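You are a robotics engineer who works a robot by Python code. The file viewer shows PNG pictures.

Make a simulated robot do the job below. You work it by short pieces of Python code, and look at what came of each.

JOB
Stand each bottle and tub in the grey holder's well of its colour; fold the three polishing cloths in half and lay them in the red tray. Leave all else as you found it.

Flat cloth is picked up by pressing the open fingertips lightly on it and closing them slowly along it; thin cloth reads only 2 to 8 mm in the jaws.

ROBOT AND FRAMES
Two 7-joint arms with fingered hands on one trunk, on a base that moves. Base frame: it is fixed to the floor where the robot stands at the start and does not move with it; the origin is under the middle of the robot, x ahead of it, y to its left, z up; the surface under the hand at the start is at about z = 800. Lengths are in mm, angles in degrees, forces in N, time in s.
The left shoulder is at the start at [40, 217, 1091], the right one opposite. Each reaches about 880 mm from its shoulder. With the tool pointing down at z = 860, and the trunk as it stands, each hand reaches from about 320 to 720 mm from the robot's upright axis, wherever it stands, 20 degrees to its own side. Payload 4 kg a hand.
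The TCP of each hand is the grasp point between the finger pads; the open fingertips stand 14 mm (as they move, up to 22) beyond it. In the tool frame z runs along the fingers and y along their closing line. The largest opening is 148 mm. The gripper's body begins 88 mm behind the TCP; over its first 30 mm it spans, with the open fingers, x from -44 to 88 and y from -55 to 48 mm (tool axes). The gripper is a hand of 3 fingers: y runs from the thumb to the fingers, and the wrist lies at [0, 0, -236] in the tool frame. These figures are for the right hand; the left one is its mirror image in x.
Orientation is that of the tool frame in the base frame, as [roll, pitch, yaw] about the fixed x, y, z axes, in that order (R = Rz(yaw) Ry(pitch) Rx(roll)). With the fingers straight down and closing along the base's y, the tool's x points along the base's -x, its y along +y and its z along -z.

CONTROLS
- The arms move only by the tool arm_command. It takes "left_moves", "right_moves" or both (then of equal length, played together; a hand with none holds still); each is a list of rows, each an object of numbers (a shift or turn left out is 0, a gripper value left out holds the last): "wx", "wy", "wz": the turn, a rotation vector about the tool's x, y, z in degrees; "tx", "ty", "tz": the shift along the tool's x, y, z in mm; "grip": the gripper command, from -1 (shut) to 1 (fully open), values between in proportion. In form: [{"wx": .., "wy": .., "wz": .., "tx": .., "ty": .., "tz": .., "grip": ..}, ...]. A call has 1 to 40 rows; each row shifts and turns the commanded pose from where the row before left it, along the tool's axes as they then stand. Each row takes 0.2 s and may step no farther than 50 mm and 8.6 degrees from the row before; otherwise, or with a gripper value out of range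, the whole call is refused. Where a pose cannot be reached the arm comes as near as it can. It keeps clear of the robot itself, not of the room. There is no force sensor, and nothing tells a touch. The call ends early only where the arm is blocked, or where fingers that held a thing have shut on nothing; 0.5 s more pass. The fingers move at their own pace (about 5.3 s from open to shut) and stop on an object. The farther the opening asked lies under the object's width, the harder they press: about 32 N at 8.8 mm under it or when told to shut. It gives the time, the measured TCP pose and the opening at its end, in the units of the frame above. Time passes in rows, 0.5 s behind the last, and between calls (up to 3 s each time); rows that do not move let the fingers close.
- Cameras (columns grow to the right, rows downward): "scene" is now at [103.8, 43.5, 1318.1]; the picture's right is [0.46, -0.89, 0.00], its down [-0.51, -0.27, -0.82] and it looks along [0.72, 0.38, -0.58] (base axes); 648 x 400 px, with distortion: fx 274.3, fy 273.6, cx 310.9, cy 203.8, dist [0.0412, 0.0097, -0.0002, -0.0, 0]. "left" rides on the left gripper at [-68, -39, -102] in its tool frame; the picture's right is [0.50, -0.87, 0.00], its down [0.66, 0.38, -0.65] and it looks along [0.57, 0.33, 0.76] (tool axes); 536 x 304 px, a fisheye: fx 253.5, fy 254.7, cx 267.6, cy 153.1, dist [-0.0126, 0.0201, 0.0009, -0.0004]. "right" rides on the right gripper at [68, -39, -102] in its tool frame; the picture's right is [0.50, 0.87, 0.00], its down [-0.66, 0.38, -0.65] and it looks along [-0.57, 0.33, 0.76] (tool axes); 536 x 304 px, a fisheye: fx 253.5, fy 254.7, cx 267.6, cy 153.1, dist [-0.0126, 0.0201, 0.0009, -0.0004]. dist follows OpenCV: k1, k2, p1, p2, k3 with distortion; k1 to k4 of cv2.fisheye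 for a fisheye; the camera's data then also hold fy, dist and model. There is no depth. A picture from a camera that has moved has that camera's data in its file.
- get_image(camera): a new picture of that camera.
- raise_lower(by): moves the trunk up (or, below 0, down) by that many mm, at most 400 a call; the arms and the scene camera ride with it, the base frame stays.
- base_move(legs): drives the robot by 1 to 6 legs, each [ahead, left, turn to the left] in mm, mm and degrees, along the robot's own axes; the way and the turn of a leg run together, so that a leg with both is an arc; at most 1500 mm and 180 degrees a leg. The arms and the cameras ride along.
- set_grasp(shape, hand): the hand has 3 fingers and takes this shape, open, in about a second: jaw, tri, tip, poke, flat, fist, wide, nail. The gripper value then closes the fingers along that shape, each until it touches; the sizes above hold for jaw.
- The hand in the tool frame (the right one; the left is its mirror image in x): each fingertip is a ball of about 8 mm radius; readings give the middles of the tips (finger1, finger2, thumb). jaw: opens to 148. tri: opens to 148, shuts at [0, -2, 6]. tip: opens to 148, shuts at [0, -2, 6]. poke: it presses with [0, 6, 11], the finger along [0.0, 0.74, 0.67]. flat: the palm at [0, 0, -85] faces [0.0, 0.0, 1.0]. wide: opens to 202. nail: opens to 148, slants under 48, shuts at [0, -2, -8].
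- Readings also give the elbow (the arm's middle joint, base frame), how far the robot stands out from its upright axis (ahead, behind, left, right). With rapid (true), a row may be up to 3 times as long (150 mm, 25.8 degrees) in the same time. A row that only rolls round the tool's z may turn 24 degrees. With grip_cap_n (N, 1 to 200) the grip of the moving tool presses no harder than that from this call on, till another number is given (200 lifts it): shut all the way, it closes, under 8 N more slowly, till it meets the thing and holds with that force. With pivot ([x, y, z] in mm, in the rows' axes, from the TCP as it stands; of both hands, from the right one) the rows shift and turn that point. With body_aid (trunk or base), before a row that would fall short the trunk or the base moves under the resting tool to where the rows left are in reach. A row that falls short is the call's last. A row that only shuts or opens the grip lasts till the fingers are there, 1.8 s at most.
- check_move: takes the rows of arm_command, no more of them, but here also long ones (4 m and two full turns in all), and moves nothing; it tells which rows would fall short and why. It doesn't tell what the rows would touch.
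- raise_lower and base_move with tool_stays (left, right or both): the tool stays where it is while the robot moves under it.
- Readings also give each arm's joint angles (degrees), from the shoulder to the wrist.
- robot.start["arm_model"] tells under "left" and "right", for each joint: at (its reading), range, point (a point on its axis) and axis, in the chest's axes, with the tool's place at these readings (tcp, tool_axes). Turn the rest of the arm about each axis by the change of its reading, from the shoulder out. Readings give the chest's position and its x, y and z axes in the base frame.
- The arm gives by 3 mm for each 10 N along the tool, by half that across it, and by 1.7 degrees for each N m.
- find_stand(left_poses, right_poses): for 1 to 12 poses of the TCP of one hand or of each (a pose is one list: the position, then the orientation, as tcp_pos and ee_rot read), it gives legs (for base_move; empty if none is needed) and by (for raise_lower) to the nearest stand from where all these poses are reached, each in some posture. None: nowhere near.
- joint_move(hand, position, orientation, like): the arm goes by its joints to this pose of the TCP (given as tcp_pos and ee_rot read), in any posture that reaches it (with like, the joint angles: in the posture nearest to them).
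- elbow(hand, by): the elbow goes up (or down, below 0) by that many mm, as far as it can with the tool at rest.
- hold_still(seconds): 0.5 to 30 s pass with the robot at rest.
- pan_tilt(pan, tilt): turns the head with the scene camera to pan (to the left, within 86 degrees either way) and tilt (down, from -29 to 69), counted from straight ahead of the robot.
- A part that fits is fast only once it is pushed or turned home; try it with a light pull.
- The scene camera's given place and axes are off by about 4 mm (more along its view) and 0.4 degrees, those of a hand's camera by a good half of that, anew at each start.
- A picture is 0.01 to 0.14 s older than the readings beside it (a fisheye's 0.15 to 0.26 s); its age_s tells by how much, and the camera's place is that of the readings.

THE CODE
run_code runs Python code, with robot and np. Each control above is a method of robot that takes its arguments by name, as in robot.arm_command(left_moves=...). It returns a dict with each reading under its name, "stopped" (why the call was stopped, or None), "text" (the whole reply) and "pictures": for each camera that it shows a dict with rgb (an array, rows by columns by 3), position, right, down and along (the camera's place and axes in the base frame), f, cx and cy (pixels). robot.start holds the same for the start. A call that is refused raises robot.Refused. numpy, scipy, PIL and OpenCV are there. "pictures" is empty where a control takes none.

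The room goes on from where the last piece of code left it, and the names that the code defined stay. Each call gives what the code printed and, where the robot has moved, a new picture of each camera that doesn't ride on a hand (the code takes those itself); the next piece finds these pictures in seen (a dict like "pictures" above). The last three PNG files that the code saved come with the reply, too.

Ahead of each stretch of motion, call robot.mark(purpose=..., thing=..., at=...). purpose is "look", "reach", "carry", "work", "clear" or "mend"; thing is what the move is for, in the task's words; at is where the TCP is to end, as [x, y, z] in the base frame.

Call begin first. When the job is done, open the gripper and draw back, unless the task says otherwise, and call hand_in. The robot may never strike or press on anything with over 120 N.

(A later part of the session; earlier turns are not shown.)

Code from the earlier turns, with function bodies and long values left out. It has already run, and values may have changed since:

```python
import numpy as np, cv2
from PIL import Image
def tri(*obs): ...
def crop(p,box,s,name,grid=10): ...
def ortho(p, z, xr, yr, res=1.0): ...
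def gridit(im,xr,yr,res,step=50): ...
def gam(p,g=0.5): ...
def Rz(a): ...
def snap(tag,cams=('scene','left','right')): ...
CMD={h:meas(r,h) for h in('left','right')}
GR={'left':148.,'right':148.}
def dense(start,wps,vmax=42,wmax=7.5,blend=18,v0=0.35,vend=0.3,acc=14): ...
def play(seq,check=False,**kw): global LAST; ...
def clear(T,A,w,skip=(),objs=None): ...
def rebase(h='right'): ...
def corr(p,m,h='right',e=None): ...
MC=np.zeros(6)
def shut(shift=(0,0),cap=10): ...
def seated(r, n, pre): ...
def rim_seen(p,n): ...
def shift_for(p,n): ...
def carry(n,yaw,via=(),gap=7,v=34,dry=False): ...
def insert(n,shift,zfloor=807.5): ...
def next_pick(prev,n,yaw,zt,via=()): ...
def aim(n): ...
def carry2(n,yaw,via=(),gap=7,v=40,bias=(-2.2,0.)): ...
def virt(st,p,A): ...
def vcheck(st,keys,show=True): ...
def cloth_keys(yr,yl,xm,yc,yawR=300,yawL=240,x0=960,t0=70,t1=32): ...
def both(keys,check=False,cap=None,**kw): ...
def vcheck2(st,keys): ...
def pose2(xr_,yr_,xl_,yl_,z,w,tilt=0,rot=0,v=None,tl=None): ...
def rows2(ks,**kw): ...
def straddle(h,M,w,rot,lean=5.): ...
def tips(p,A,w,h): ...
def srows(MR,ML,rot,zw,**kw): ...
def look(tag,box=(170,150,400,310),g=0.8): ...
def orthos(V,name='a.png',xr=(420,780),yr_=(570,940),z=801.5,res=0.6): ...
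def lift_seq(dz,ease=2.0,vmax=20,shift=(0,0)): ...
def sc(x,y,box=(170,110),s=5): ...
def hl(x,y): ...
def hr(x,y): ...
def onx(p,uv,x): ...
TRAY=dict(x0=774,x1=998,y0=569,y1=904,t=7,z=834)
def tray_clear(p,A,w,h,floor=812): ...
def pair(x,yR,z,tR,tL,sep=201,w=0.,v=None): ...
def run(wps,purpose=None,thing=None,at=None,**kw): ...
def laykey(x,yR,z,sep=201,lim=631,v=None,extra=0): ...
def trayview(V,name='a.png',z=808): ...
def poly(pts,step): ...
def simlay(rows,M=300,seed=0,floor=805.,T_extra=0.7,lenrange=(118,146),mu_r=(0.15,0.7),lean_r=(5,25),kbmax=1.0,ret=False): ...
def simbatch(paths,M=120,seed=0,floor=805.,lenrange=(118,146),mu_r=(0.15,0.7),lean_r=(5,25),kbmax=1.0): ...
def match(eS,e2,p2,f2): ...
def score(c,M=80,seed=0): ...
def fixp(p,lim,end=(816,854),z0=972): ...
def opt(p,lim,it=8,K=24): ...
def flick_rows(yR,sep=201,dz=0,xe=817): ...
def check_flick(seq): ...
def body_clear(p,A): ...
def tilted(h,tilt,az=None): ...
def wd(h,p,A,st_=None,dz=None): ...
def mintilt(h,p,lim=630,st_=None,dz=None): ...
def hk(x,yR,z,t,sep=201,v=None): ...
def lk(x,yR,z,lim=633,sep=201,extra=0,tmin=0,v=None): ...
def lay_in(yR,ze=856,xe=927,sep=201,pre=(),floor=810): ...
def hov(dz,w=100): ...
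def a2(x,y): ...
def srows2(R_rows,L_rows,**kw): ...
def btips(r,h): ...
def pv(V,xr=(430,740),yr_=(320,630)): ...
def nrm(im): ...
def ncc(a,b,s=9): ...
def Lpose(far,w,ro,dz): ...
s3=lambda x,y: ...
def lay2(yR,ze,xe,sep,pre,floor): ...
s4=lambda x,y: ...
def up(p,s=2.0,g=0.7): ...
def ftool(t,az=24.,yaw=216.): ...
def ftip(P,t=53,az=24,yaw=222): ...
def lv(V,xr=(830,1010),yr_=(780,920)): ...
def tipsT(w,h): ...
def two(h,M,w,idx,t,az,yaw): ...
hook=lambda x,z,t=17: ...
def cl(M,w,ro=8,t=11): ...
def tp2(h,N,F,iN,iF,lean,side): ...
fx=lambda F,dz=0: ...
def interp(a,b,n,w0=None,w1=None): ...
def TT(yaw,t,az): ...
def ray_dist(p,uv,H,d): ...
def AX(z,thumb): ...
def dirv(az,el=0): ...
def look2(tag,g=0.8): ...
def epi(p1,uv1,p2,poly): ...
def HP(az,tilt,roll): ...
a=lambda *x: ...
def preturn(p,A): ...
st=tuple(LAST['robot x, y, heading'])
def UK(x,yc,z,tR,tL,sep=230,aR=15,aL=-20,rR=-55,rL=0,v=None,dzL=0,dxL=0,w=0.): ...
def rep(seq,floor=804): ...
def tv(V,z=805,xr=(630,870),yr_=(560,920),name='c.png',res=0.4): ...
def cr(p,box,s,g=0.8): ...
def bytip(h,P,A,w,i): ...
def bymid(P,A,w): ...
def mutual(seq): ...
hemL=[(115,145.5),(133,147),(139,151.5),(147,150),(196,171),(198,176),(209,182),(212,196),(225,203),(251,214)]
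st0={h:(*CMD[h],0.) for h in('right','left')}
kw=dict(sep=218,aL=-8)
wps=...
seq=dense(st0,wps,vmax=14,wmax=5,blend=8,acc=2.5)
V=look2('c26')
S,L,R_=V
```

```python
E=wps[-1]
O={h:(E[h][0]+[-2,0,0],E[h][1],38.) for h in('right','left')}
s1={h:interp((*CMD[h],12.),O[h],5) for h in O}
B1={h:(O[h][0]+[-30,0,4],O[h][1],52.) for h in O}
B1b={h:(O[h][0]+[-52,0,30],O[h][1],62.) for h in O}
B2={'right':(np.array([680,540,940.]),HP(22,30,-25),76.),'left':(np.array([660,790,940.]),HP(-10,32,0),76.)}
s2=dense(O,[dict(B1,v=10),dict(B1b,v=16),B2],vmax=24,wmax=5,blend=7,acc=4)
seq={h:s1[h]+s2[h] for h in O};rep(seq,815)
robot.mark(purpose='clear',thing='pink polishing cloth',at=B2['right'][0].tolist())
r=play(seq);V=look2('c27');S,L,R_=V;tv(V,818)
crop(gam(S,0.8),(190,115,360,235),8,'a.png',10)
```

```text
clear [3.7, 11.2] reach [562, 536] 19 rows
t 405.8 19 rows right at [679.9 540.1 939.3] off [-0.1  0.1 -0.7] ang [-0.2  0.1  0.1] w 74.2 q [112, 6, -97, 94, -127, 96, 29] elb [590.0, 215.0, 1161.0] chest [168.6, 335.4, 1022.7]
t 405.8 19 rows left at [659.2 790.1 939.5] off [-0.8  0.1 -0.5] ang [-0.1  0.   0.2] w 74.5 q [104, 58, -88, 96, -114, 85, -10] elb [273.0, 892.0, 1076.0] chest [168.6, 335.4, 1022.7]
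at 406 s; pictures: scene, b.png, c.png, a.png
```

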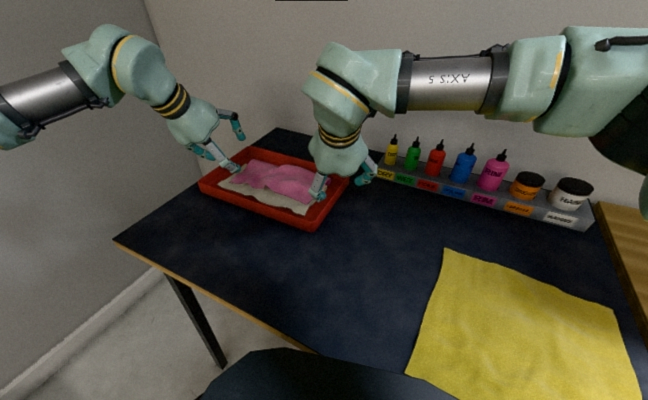

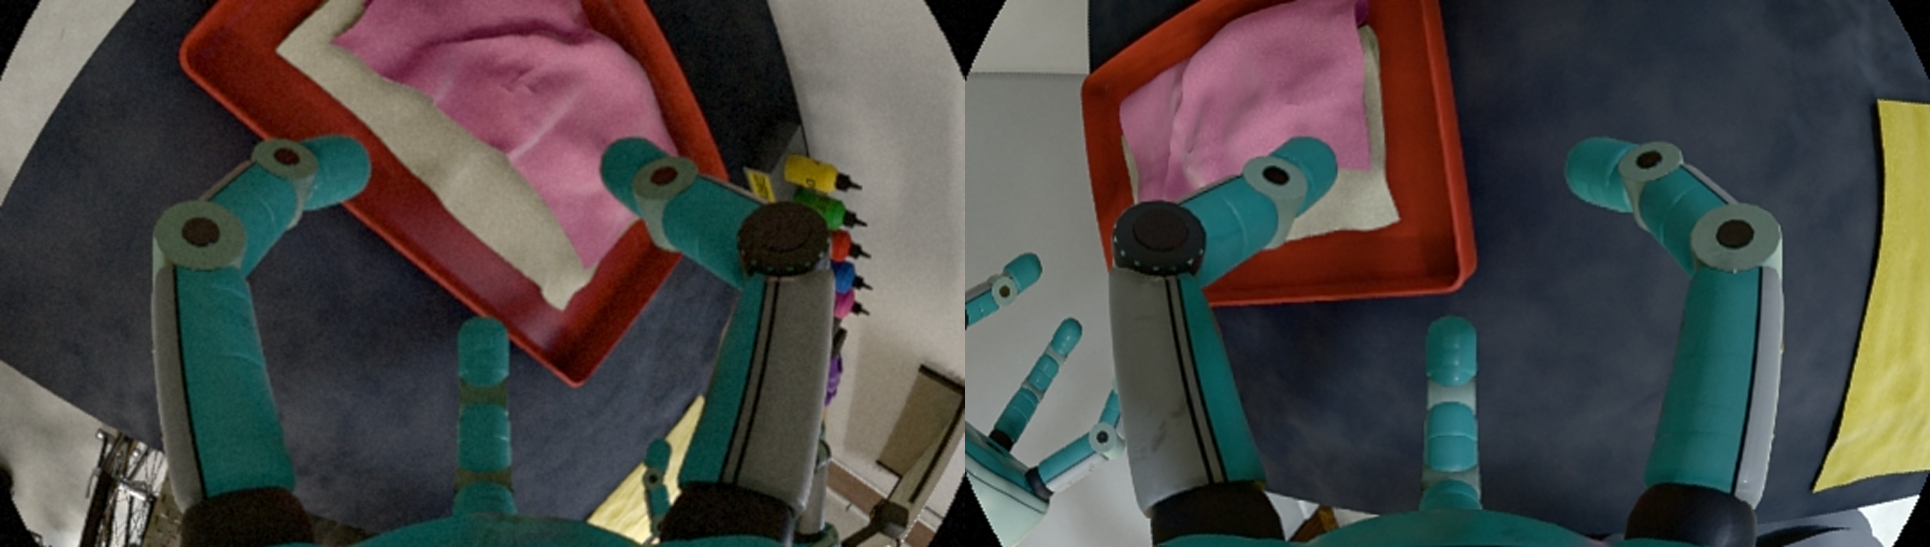

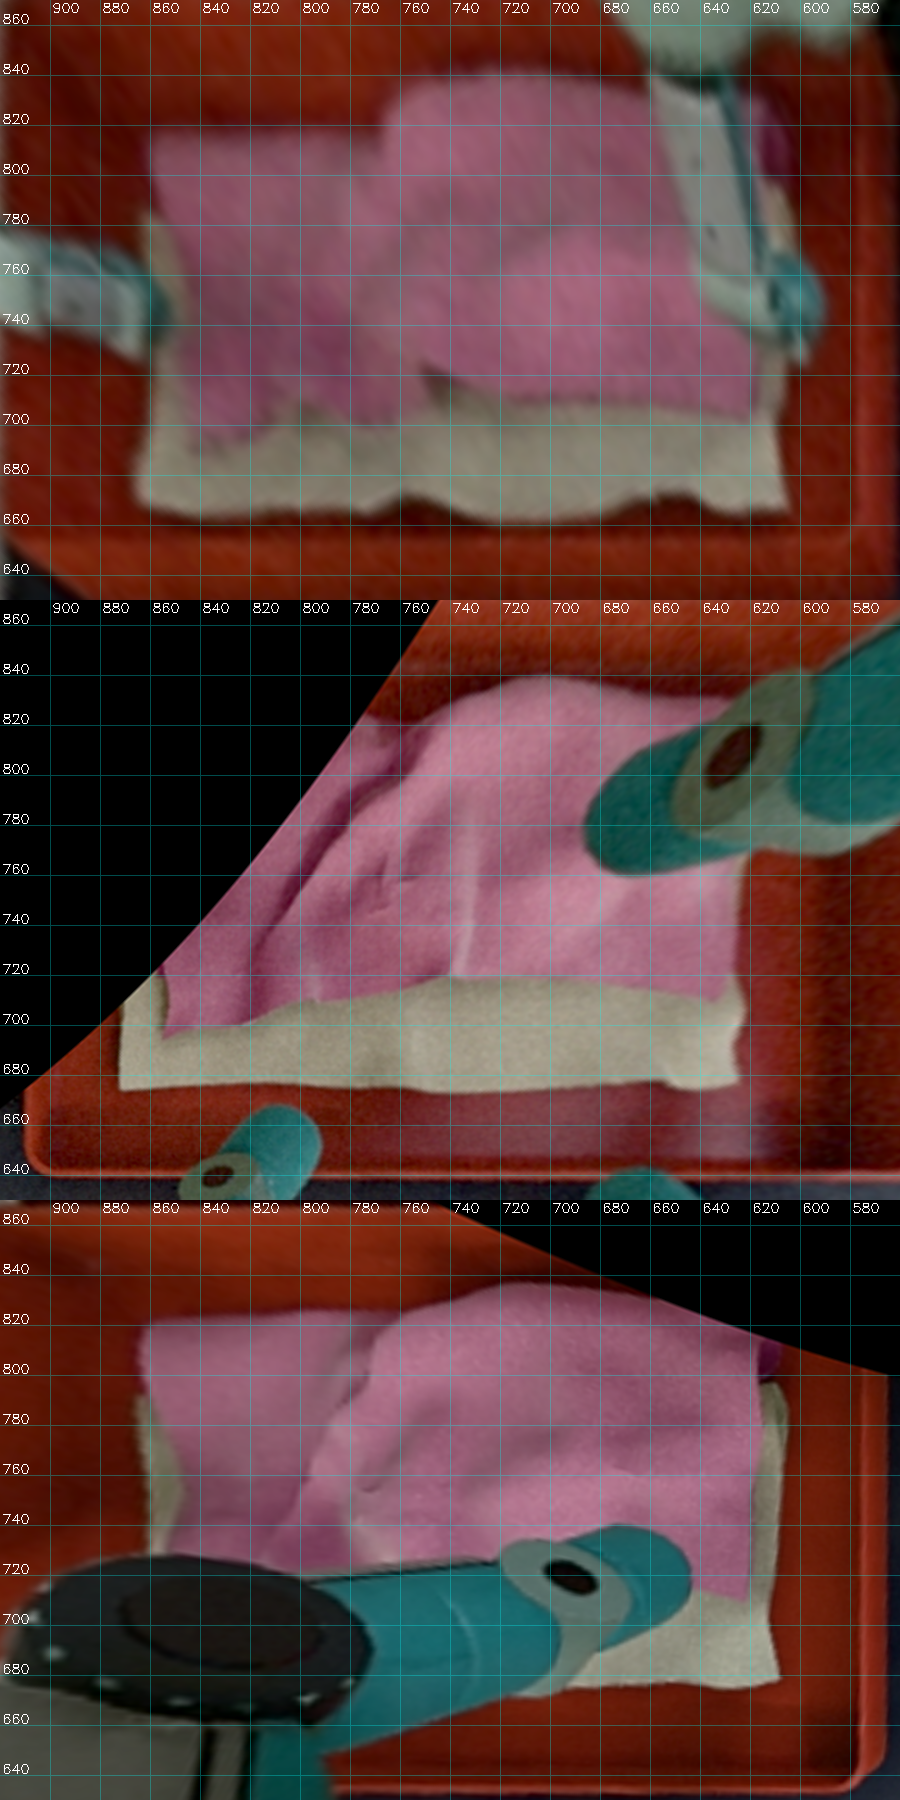

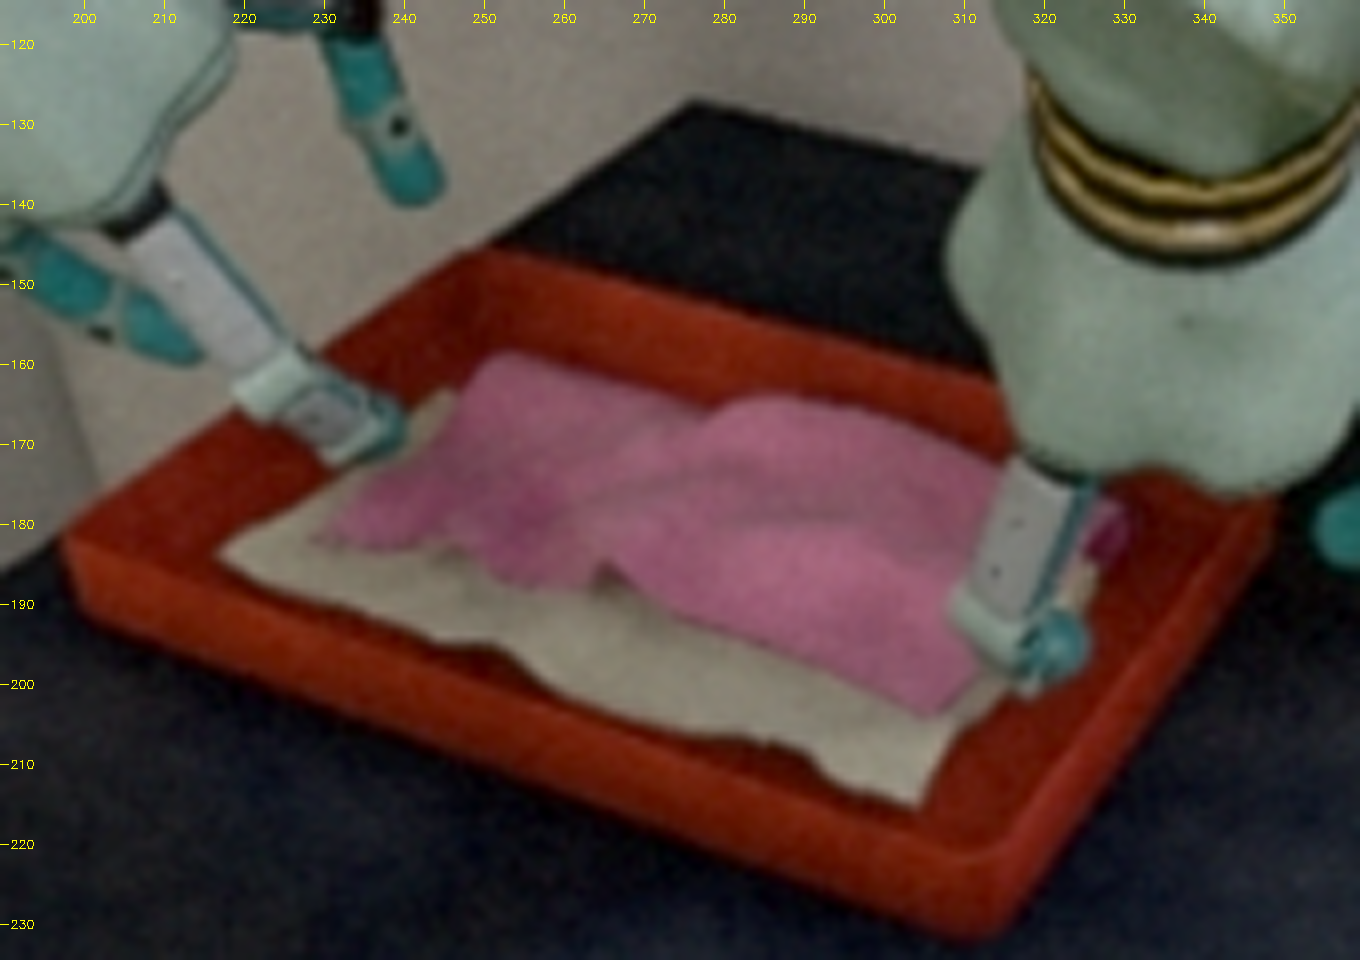

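```python
AR_=HP(32,34,-60);AL_=HP(0,30,60)
def FK(pr,pl,v=None):
    k={'right':bytip('right',pr,AR_,76,1),'left':bytip('left',pl,AL_,76,1)}
    if v:k['v']=v
    return k
print(tips(*FK([755,655,817],[748,828,817])['right'],'right'),tips(*FK([755,655,817],[748,828,817])['left'],'left'))
st0={h:(*CMD[h],GR[h]) for h in('right','left')}
s1=dense(st0,[FK([750,650,850],[745,828,850]),FK([755,658,817.5],[748,828,817.5],8)],vmax=28,wmax=7,blend=10,acc=4)
s2=dense({h:s1[h][-1] for h in s1},[FK([755,648,817.5],[750,850,817.5])],vmax=6,acc=3)
seq={h:s1[h]+s2[h] for h in s1};rep(seq,790);print(mutual(seq))
c=play(seq,check=True)
if 'every row is in reach' in c['text']:
    robot.mark(purpose='work',thing='pink polishing cloth',at=seq['left'][-1][0].round().tolist())
    r=play(seq);print(btips(r,'left'),btips(r,'right'));V=look2('c28');S,L,R_=V;tv(V,816)
    crop(gam(S,0.8),(190,115,360,235),8,'a.png',10)
```

```text
[[824.6 651.5 855.6]
 [755.  655.  817. ]
 [782.4 719.1 855.6]] [[807.8 867.8 851.5]
 [748.  828.  817. ]
 [807.8 788.2 851.5]]
clear [17.0, 11.8] reach [625, 599] 23 rows
32
23 rows; every row is in reach
left fingertips at the last pose, as now bent (base frame): [[809.0, 889.0, 852.0], [750.0, 851.0, 818.0], [809.0, 812.0, 852.0]]
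right fingertips at the last pose, as now bent (base frame): [[824.0, 645.0, 855.0], [756.0, 648.0, 818.0], [783.0, 711.0, 856.0]]
t 410.8 23 rows right at [785.7 666.8 847.6] off [ 1.2  0.4 -0.6] ang [ 0.1 -0.  -0.1] w 74.2 q [98, -14, -103, 47, -120, 71, -30] elb [564.0, 334.0, 1064.0] chest [169.5, 335.8, 1022.7]
t 410.8 23 rows left at [786.5 850.5 846. ] off [-0.3  0.5  0.3] ang [-0.2 -0.  -0.1] w 74.5 q [94, 39, -93, 56, -108, 72, -77] elb [385.0, 829.0, 1046.0] chest [169.5, 335.8, 1022.7]
[[808.7, 888.5, 851.9], [749.9, 850.5, 818.1], [808.8, 811.3, 852.2]] [[824.7, 644.6, 854.9], [757.7, 648.7, 816.7], [784.3, 711.4, 855.4]]
at 411 s; pictures: scene, b.png, c.png, a.png
```

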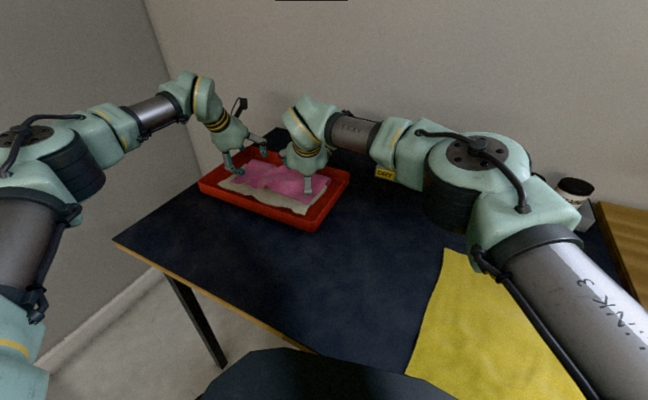

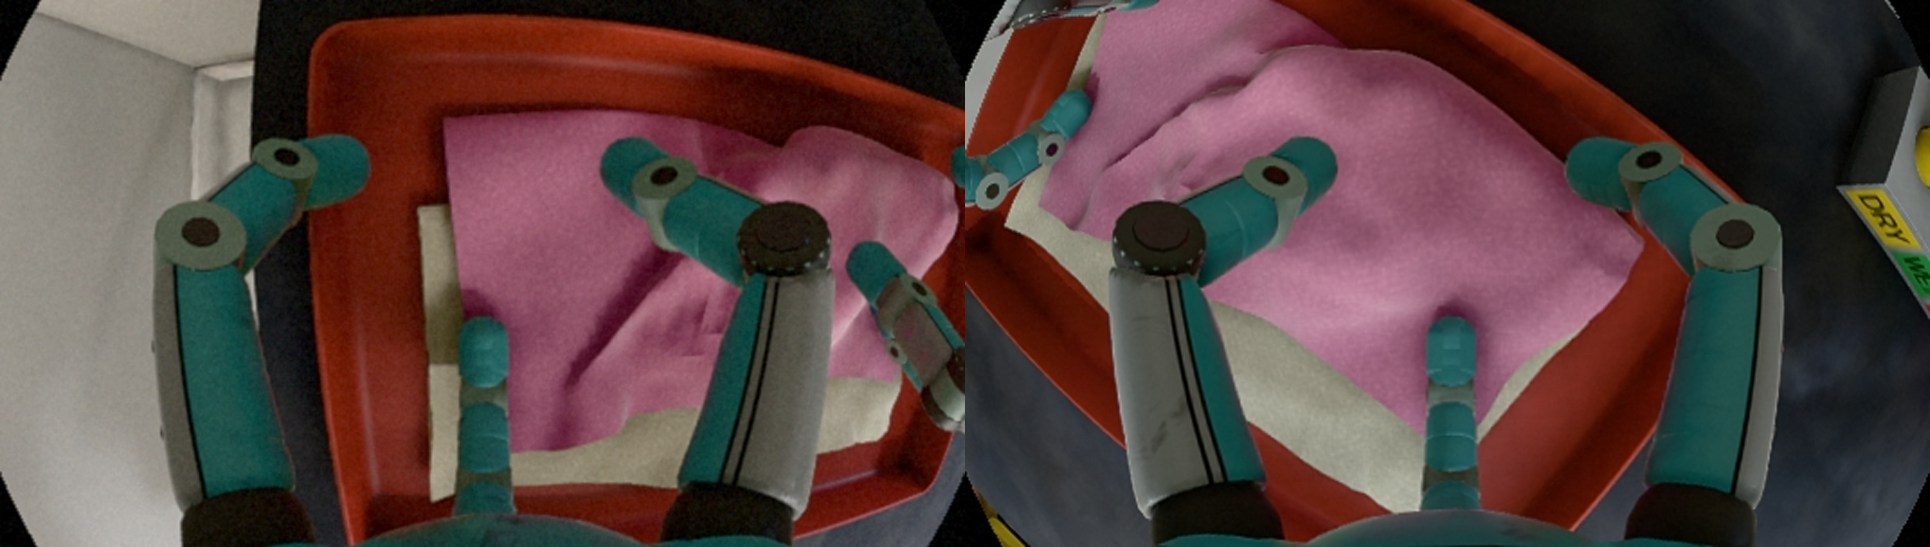

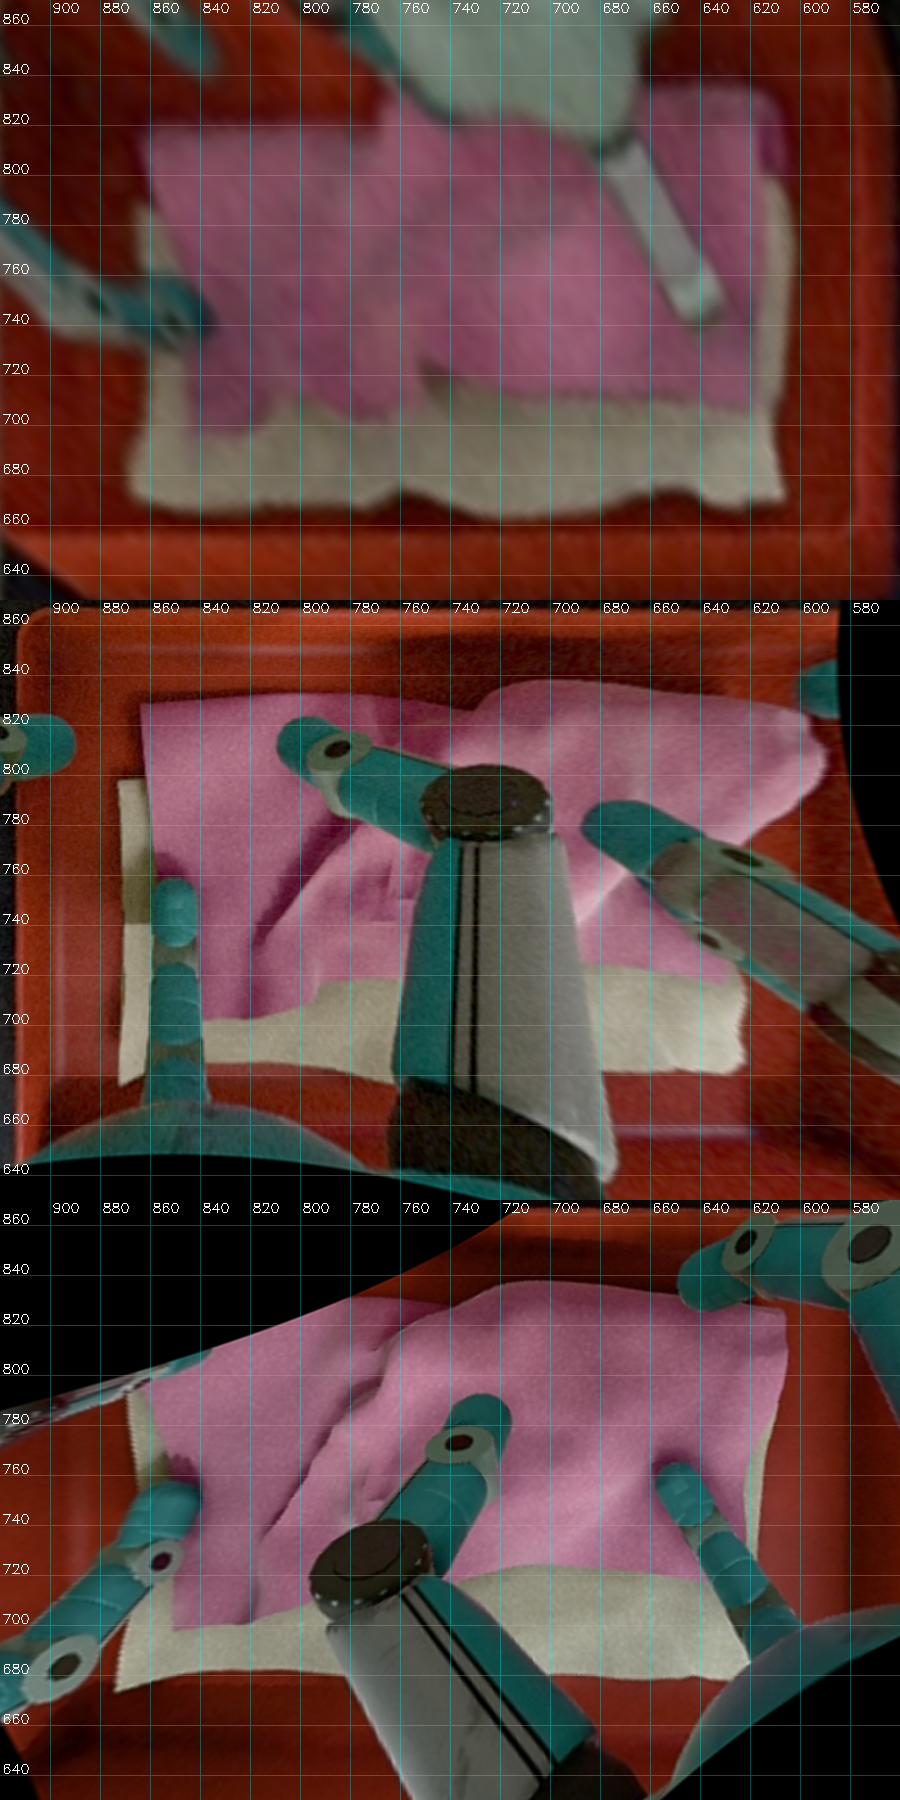

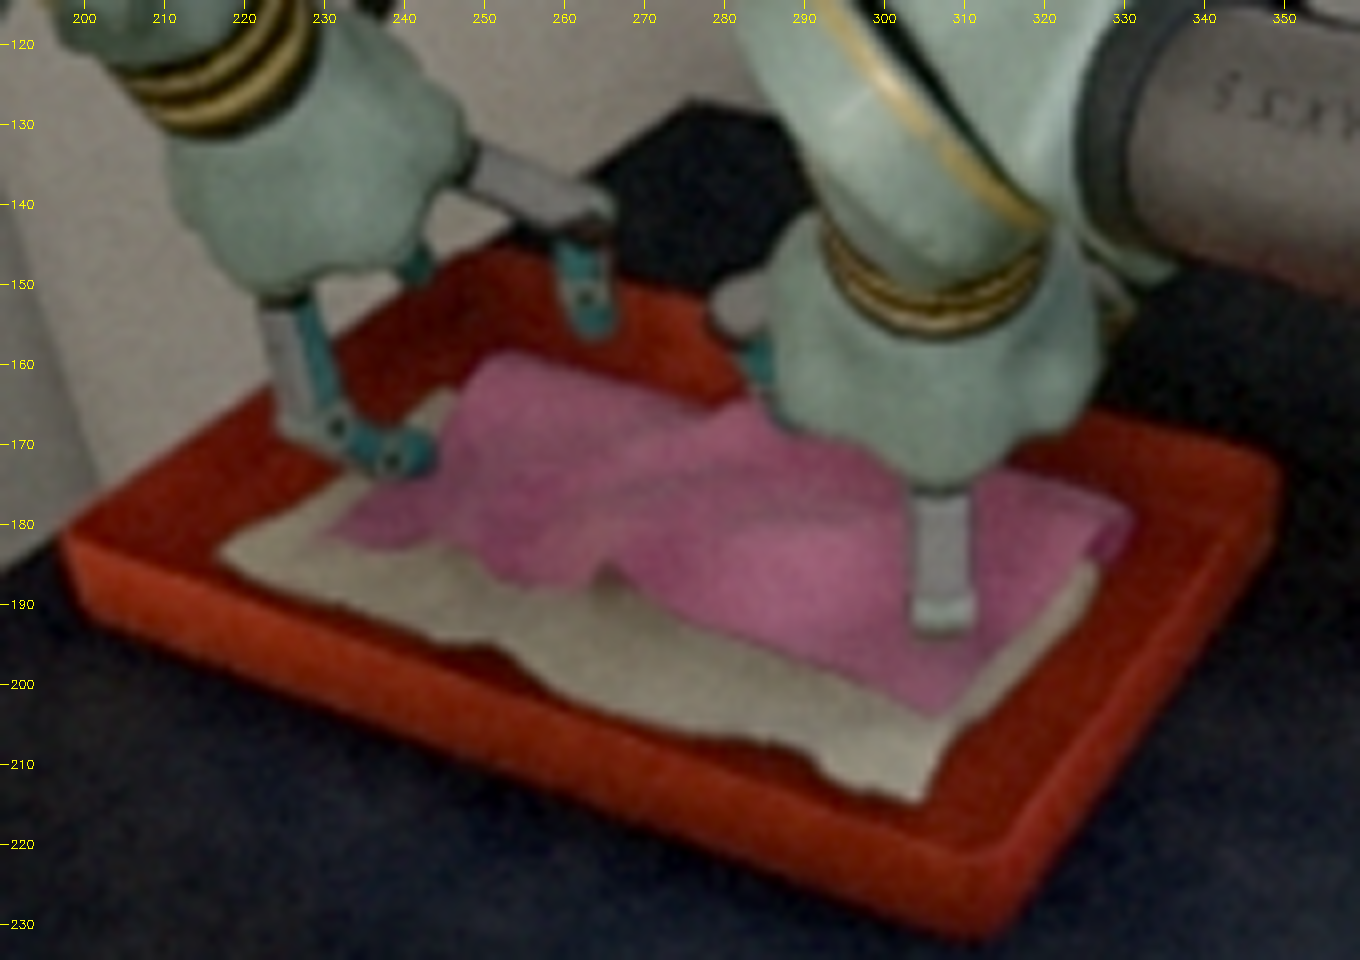

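```python
st0={h:(*CMD[h],GR[h]) for h in('right','left')}
s1=dense(st0,[FK([755,654,821],[750,838,824],9),FK([755,656,813.8],[752,829,813.8],6)],vmax=10,blend=3,acc=4)
s2=dense({h:s1[h][-1] for h in s1},[FK([755,649,813.8],[753,849,813.8])],vmax=5,acc=3)
seq={h:s1[h]+s2[h] for h in s1};rep(seq,790)
r=play(seq);print(btips(r,'left'),btips(r,'right'));V=look2('c29');S,L,R_=V;tv(V,816)
crop(gam(S,0.8),(190,115,360,235),8,'a.png',10)
```

```text
clear [13.3, 9.6] reach [623, 601] 10 rows
t 413.3 10 rows right at [785.1 668.2 844.1] off [ 0.6  0.8 -0.4] ang [ 0.2  0.1 -0. ] w 74.5 q [97, -14, -103, 46, -120, 71, -30] elb [563.1, 337.0, 1061.0] chest [169.2, 335.6, 1022.7]
t 413.3 10 rows left at [789.2 849.3 842.6] off [-0.6  0.3  0.6] ang [-0.2  0.   0. ] w 74.9 q [94, 38, -93, 55, -108, 72, -78] elb [388.0, 826.0, 1044.0] chest [169.2, 335.6, 1022.7]
[[811.3, 887.3, 848.4], [752.2, 849.0, 814.5], [811.5, 810.2, 848.8]] [[824.1, 646.0, 851.3], [755.9, 650.8, 815.1], [783.7, 712.8, 851.9]]
at 413 s; pictures: scene, b.png, c.png, a.png
```

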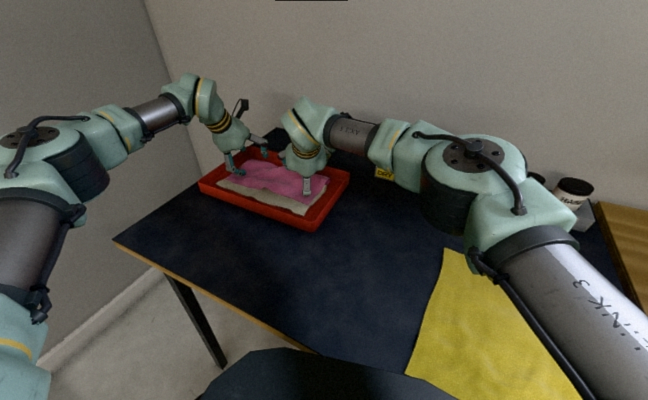

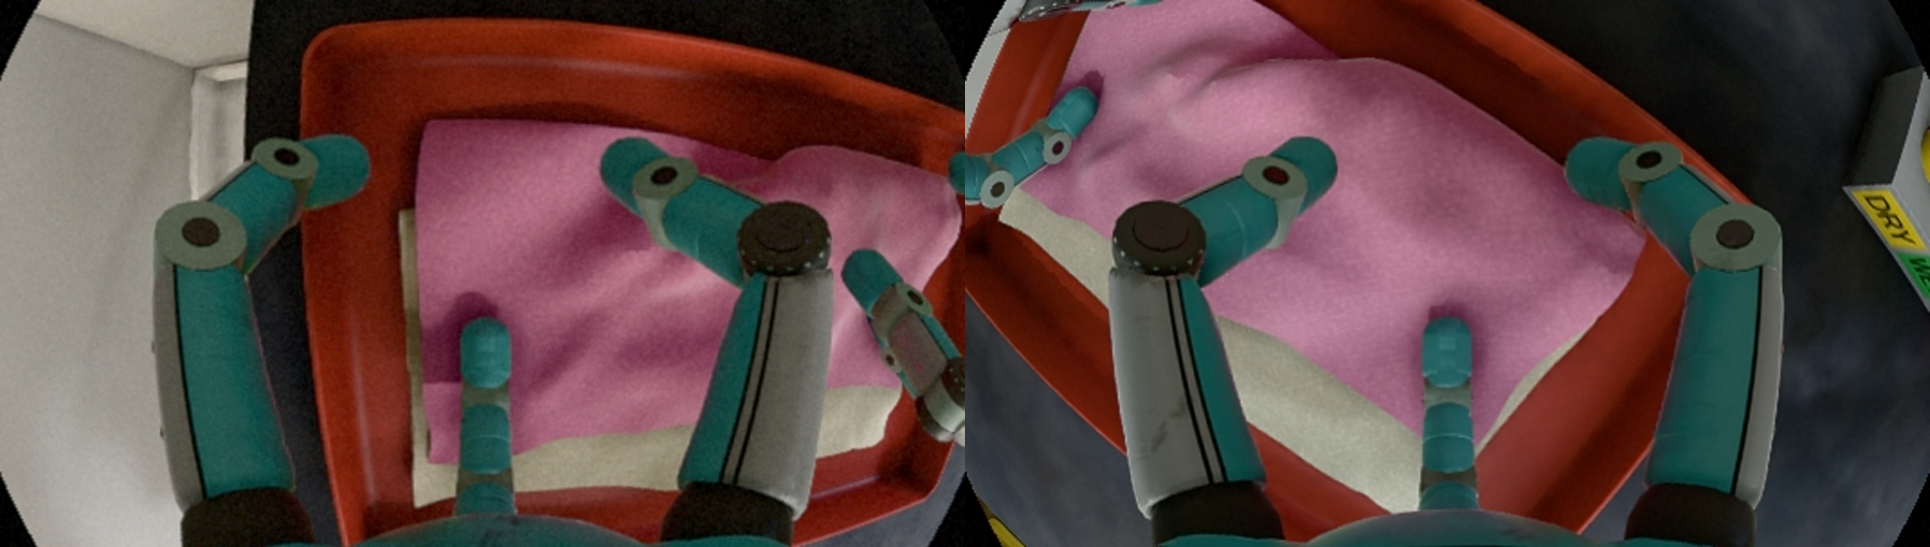

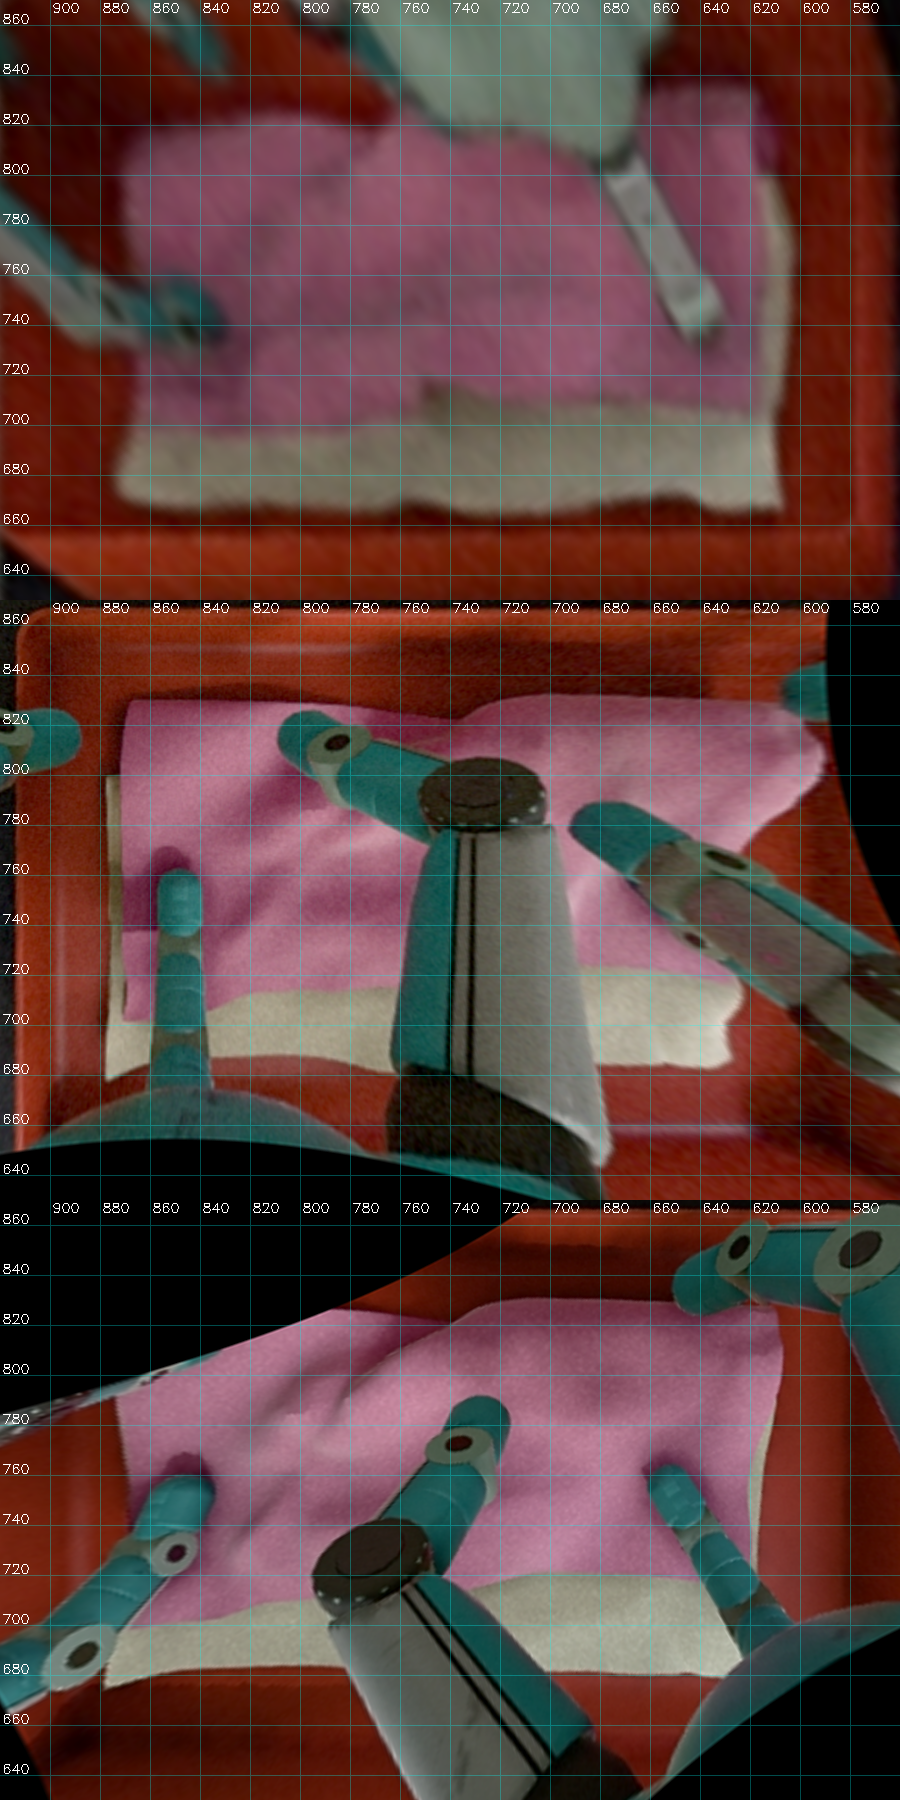

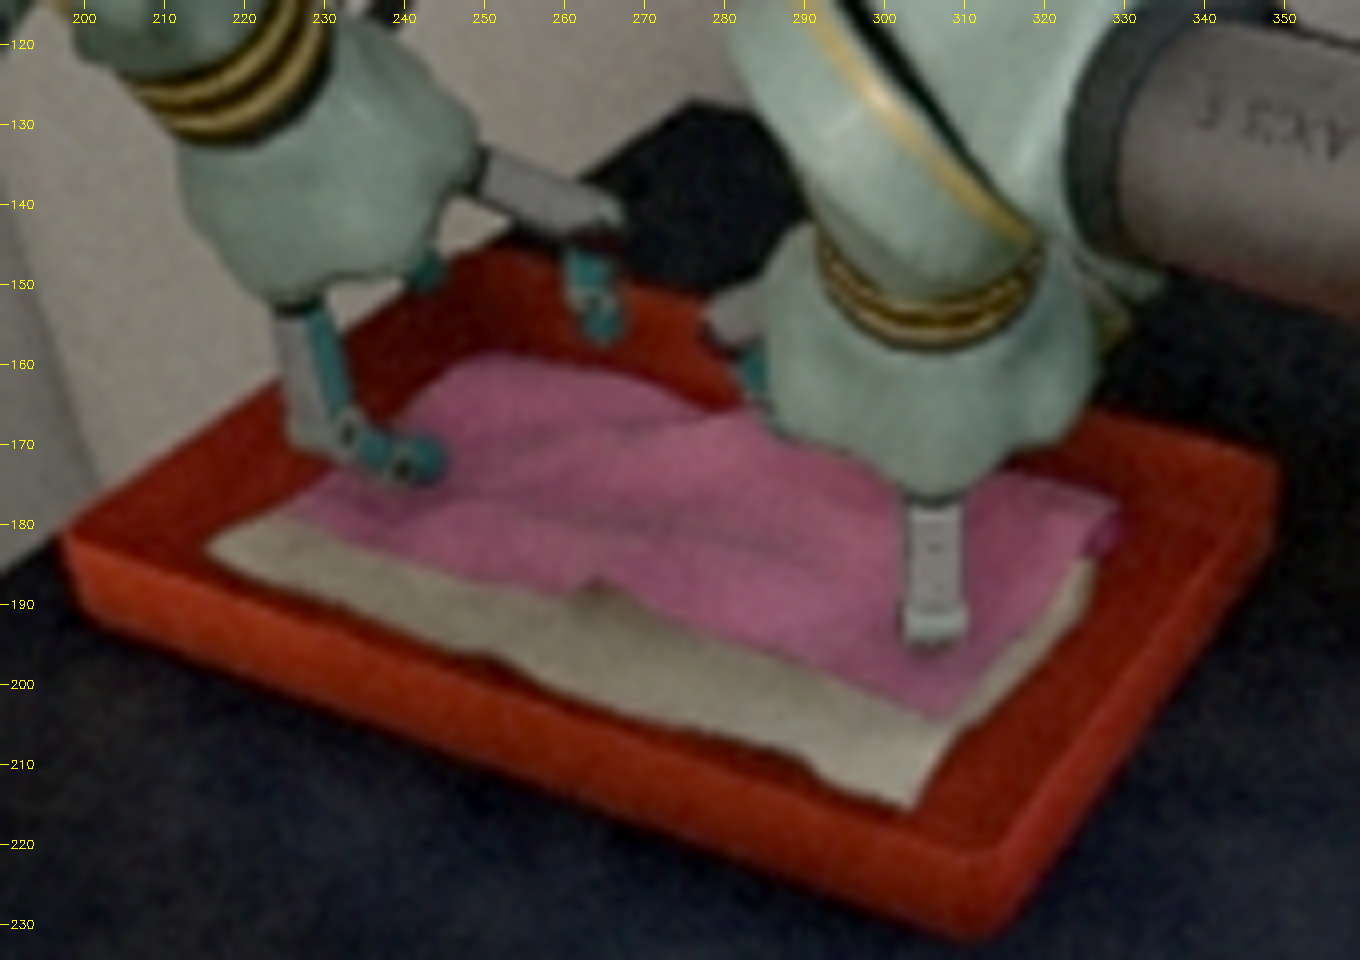

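```python
ST2=(-110.,205.,0.)
def tostand(pose,frm,to):
    """pose given for stand 'frm' -> the same pose relative to the robot at stand 'to'"""
    Q=Rz(to[2]-frm[2]);return (np.array([to[0],to[1],0])+Q@(pose[0]-[frm[0],frm[1],0]),Q@pose[1],pose[2])
YR_=HP(12,34,-60);YL_=HP(-12,34,60)
def YK(pr,pl,w=60,v=None):
    k={'right':bytip('right',pr,YR_,w,1),'left':bytip('left',pl,YL_,w,1)}
    if v:k['v']=v
    return k
k=YK([488,102,875],[503,303,875]);k={h:tostand(k[h],ST2,st) for h in k};print({h:k[h][0].round() for h in k})
st0={h:(*CMD[h],GR[h]) for h in('right','left')}
seq=dense(st0,[FK([753,646,865],[750,846,868],14),k],vmax=34,wmax=7,blend=10,acc=5);rep(seq,790);print(mutual(seq),min(clear(p,A,w) for p,A,w in seq['right']))
c=play(seq,check=True)
d=Rz(-(st[2]+ST2[2])/2)@np.array([ST2[0]-st[0],ST2[1]-st[1],0]);print(d)
if 'every row is in reach' in c['text']:
    robot.mark(purpose='reach',thing='yellow polishing cloth',at=[520,110,905])
    r=play(seq);V0=snap('c30')
    LAST=robot.base_move(legs=[[float(d[0]),float(d[1]),float(ST2[2]-st[2])]]);rebase('left');rebase('right');st=tuple(LAST['robot x, y, heading']);DZ=LAST['chest position'][2]-1090
    print(LAST['stopped'],st,btips(LAST,'left'),btips(LAST,'right'),LAST['left_elbow'],LAST['right_elbow'])
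    V=look2('c31')
```

```text
{'right': array([797., 404., 901.]), 'left': array([762., 591., 901.])}
clear [19.2, 14.7] reach [617, 601] 18 rows
60 (99, 'red')
18 rows; every row is in reach
left fingertips at the last pose, as now bent (base frame): [[781.0, 631.0, 909.0], [727.0, 589.0, 871.0], [785.0, 554.0, 909.0]]
right fingertips at the last pose, as now bent (base frame): [[835.0, 380.0, 908.0], [767.0, 389.0, 871.0], [799.0, 449.0, 908.0]]
[-292.97826943  -88.34151708    0.        ]
t 418.4 18 rows right at [797.9 404.5 900.5] off [ 0.5  0.2 -0.7] ang [0.1 0.  0.2] w 59.8 q [109, 29, -104, 98, -125, 76, -19] elb [606.0, 72.0, 1125.0] chest [169.7, 333.7, 1020.2]
t 418.4 18 rows left at [761.3 591.8 901.6] off [-0.3  1.1  0.4] ang [-0.  -0.2 -0.1] w 60.9 q [105, 28, -98, 94, -129, 81, -24] elb [423.0, 778.0, 1103.0] chest [169.7, 333.7, 1020.2]
None (-118.8, 207.3, -0.3) [[553.1, 326.3, 906.3], [500.2, 305.3, 874.0], [538.8, 262.3, 907.3]] [[539.5, 80.1, 905.5], [485.9, 102.5, 873.8], [525.1, 147.0, 906.0]] [249.0, 567.0, 1103.0] [240.9, -162.0, 1124.0]
at 421 s; pictures: scene, b.png, a.png
```

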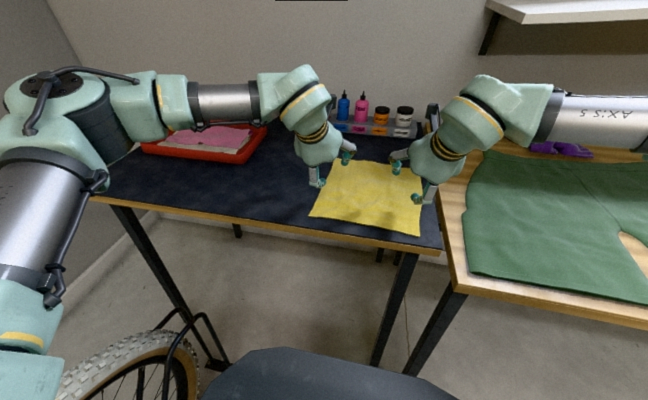

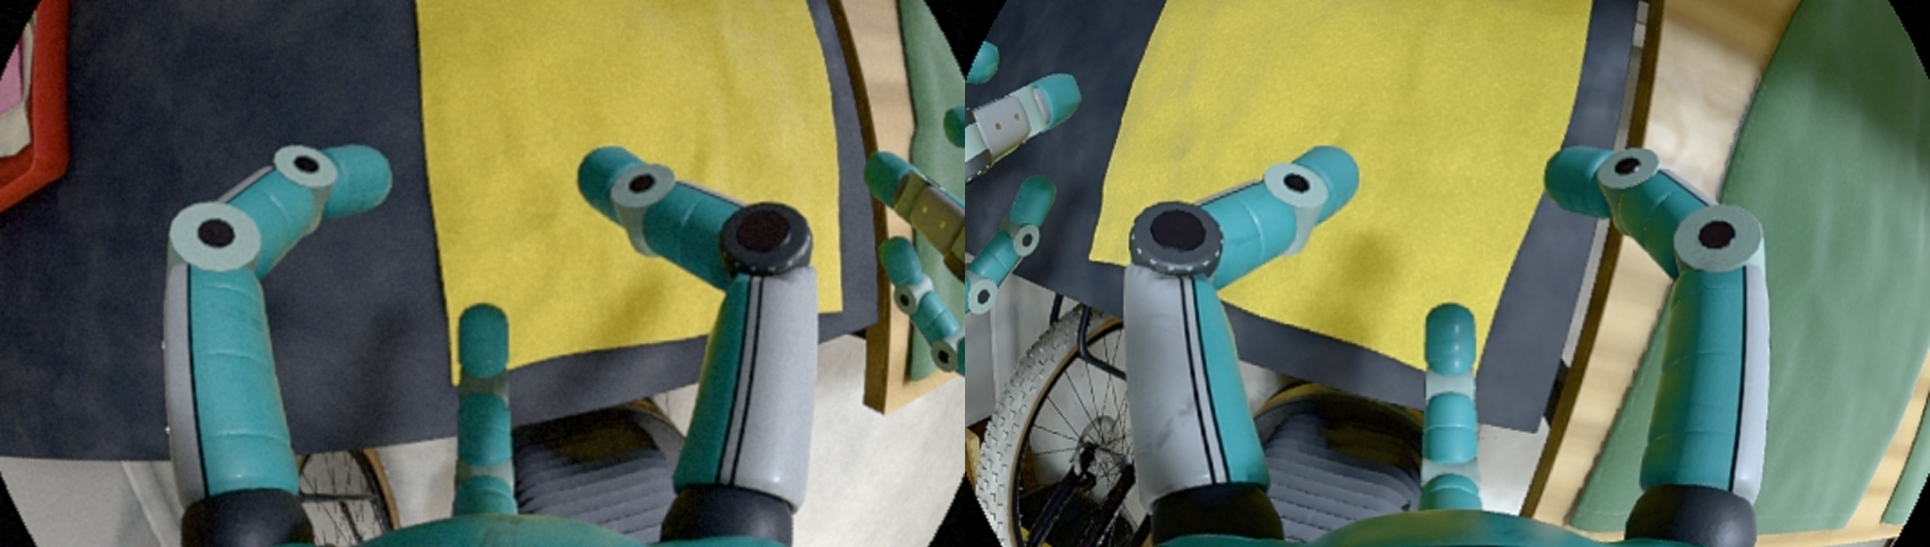

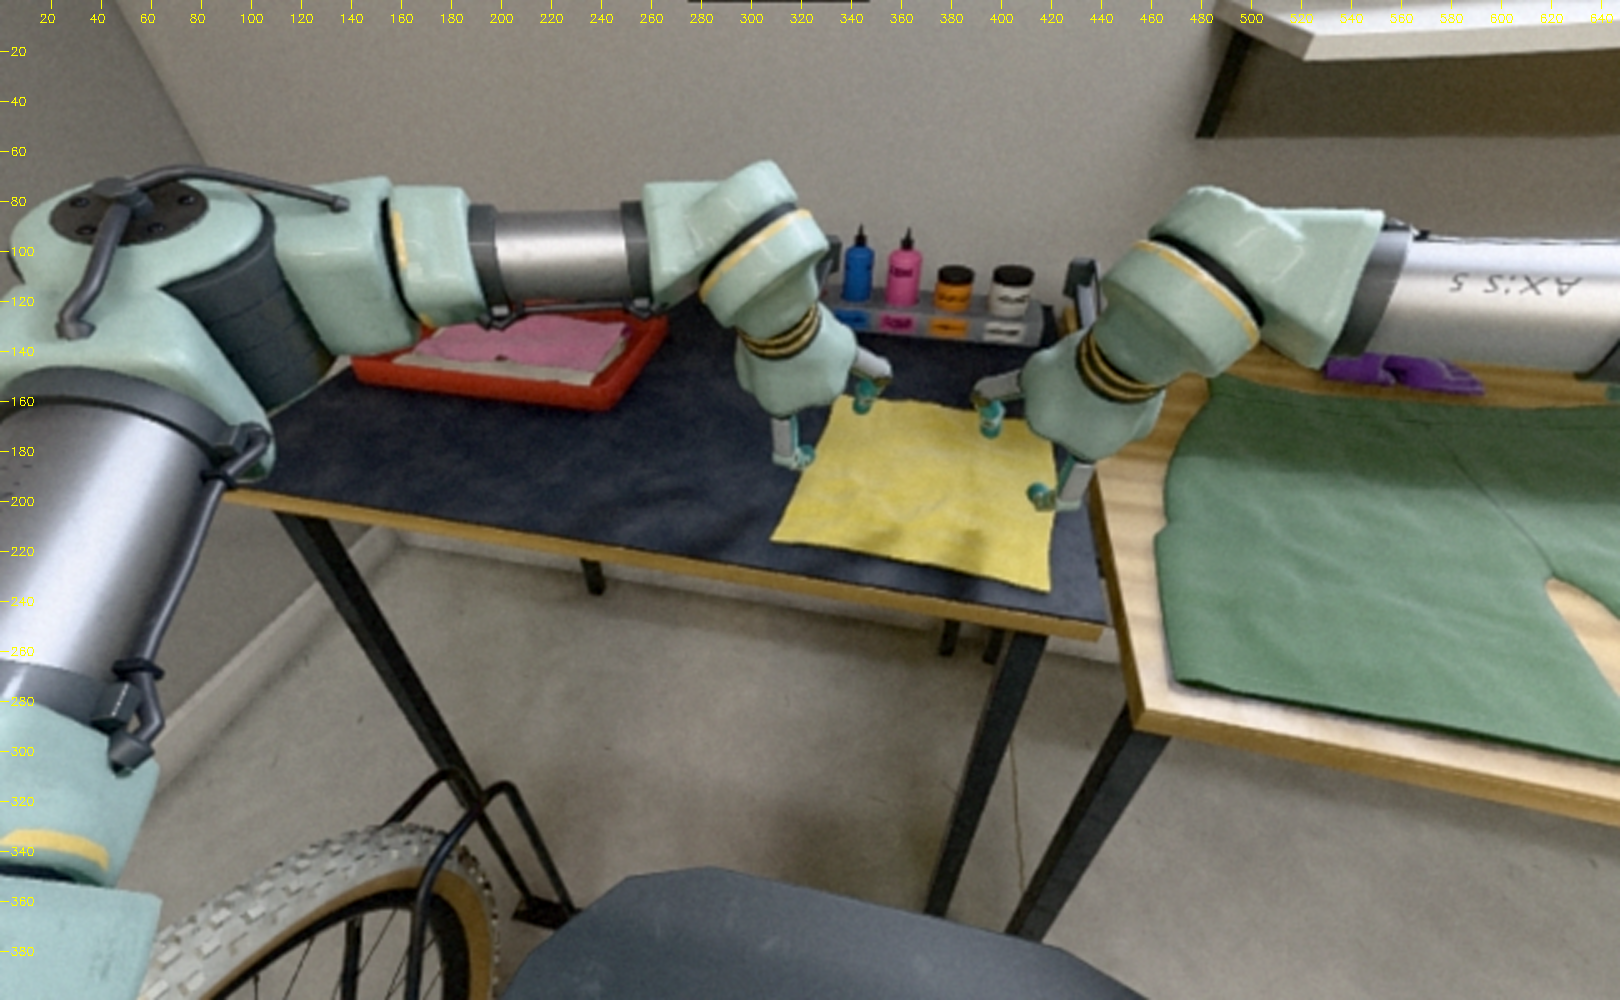

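```python
import inspect
V=look2('c32')
print(TRAY, st, DZ, GR, CMD)
print(btips(LAST,'left'),btips(LAST,'right'))
xr=(380,780);yr_=(-10,400)
im=np.hstack([gridit(ortho(gam(p,g),801,xr,yr_,0.6),xr,yr_,0.6,20) for p,g in ((V[0],0.8),(V[1],0.7),(corr(V[2],MC),0.8))]);Image.fromarray(im).save('c.png')
```

```text
{'x0': 641, 'x1': 861, 'y0': 568, 'y1': 907, 't': 4, 'z': 834} (-118.8, 207.3, -0.3) -69.79999999999995 {'left': 60.0, 'right': 60.0} {'left': (array([527.3, 298.9, 901.2]), array([[-0.80509169, -0.22606795,  0.54838003],
       [-0.34174115,  0.9324421 , -0.11732317],
       [-0.48480962, -0.28185993, -0.8279581 ]])), 'right': (array([513.5, 108.5, 900. ]), array([[ 0.80882376, -0.21837706,  0.54599962],
       [-0.33502577, -0.93419103,  0.12265743],
       [ 0.48328238, -0.28213218, -0.82875785]]))}
[[553.1, 326.3, 906.3], [500.2, 305.3, 874.0], [538.8, 262.3, 907.3]] [[539.5, 80.1, 905.5], [485.9, 102.5, 873.8], [525.1, 147.0, 906.0]]
at 421 s; pictures: b.png, a.png
```

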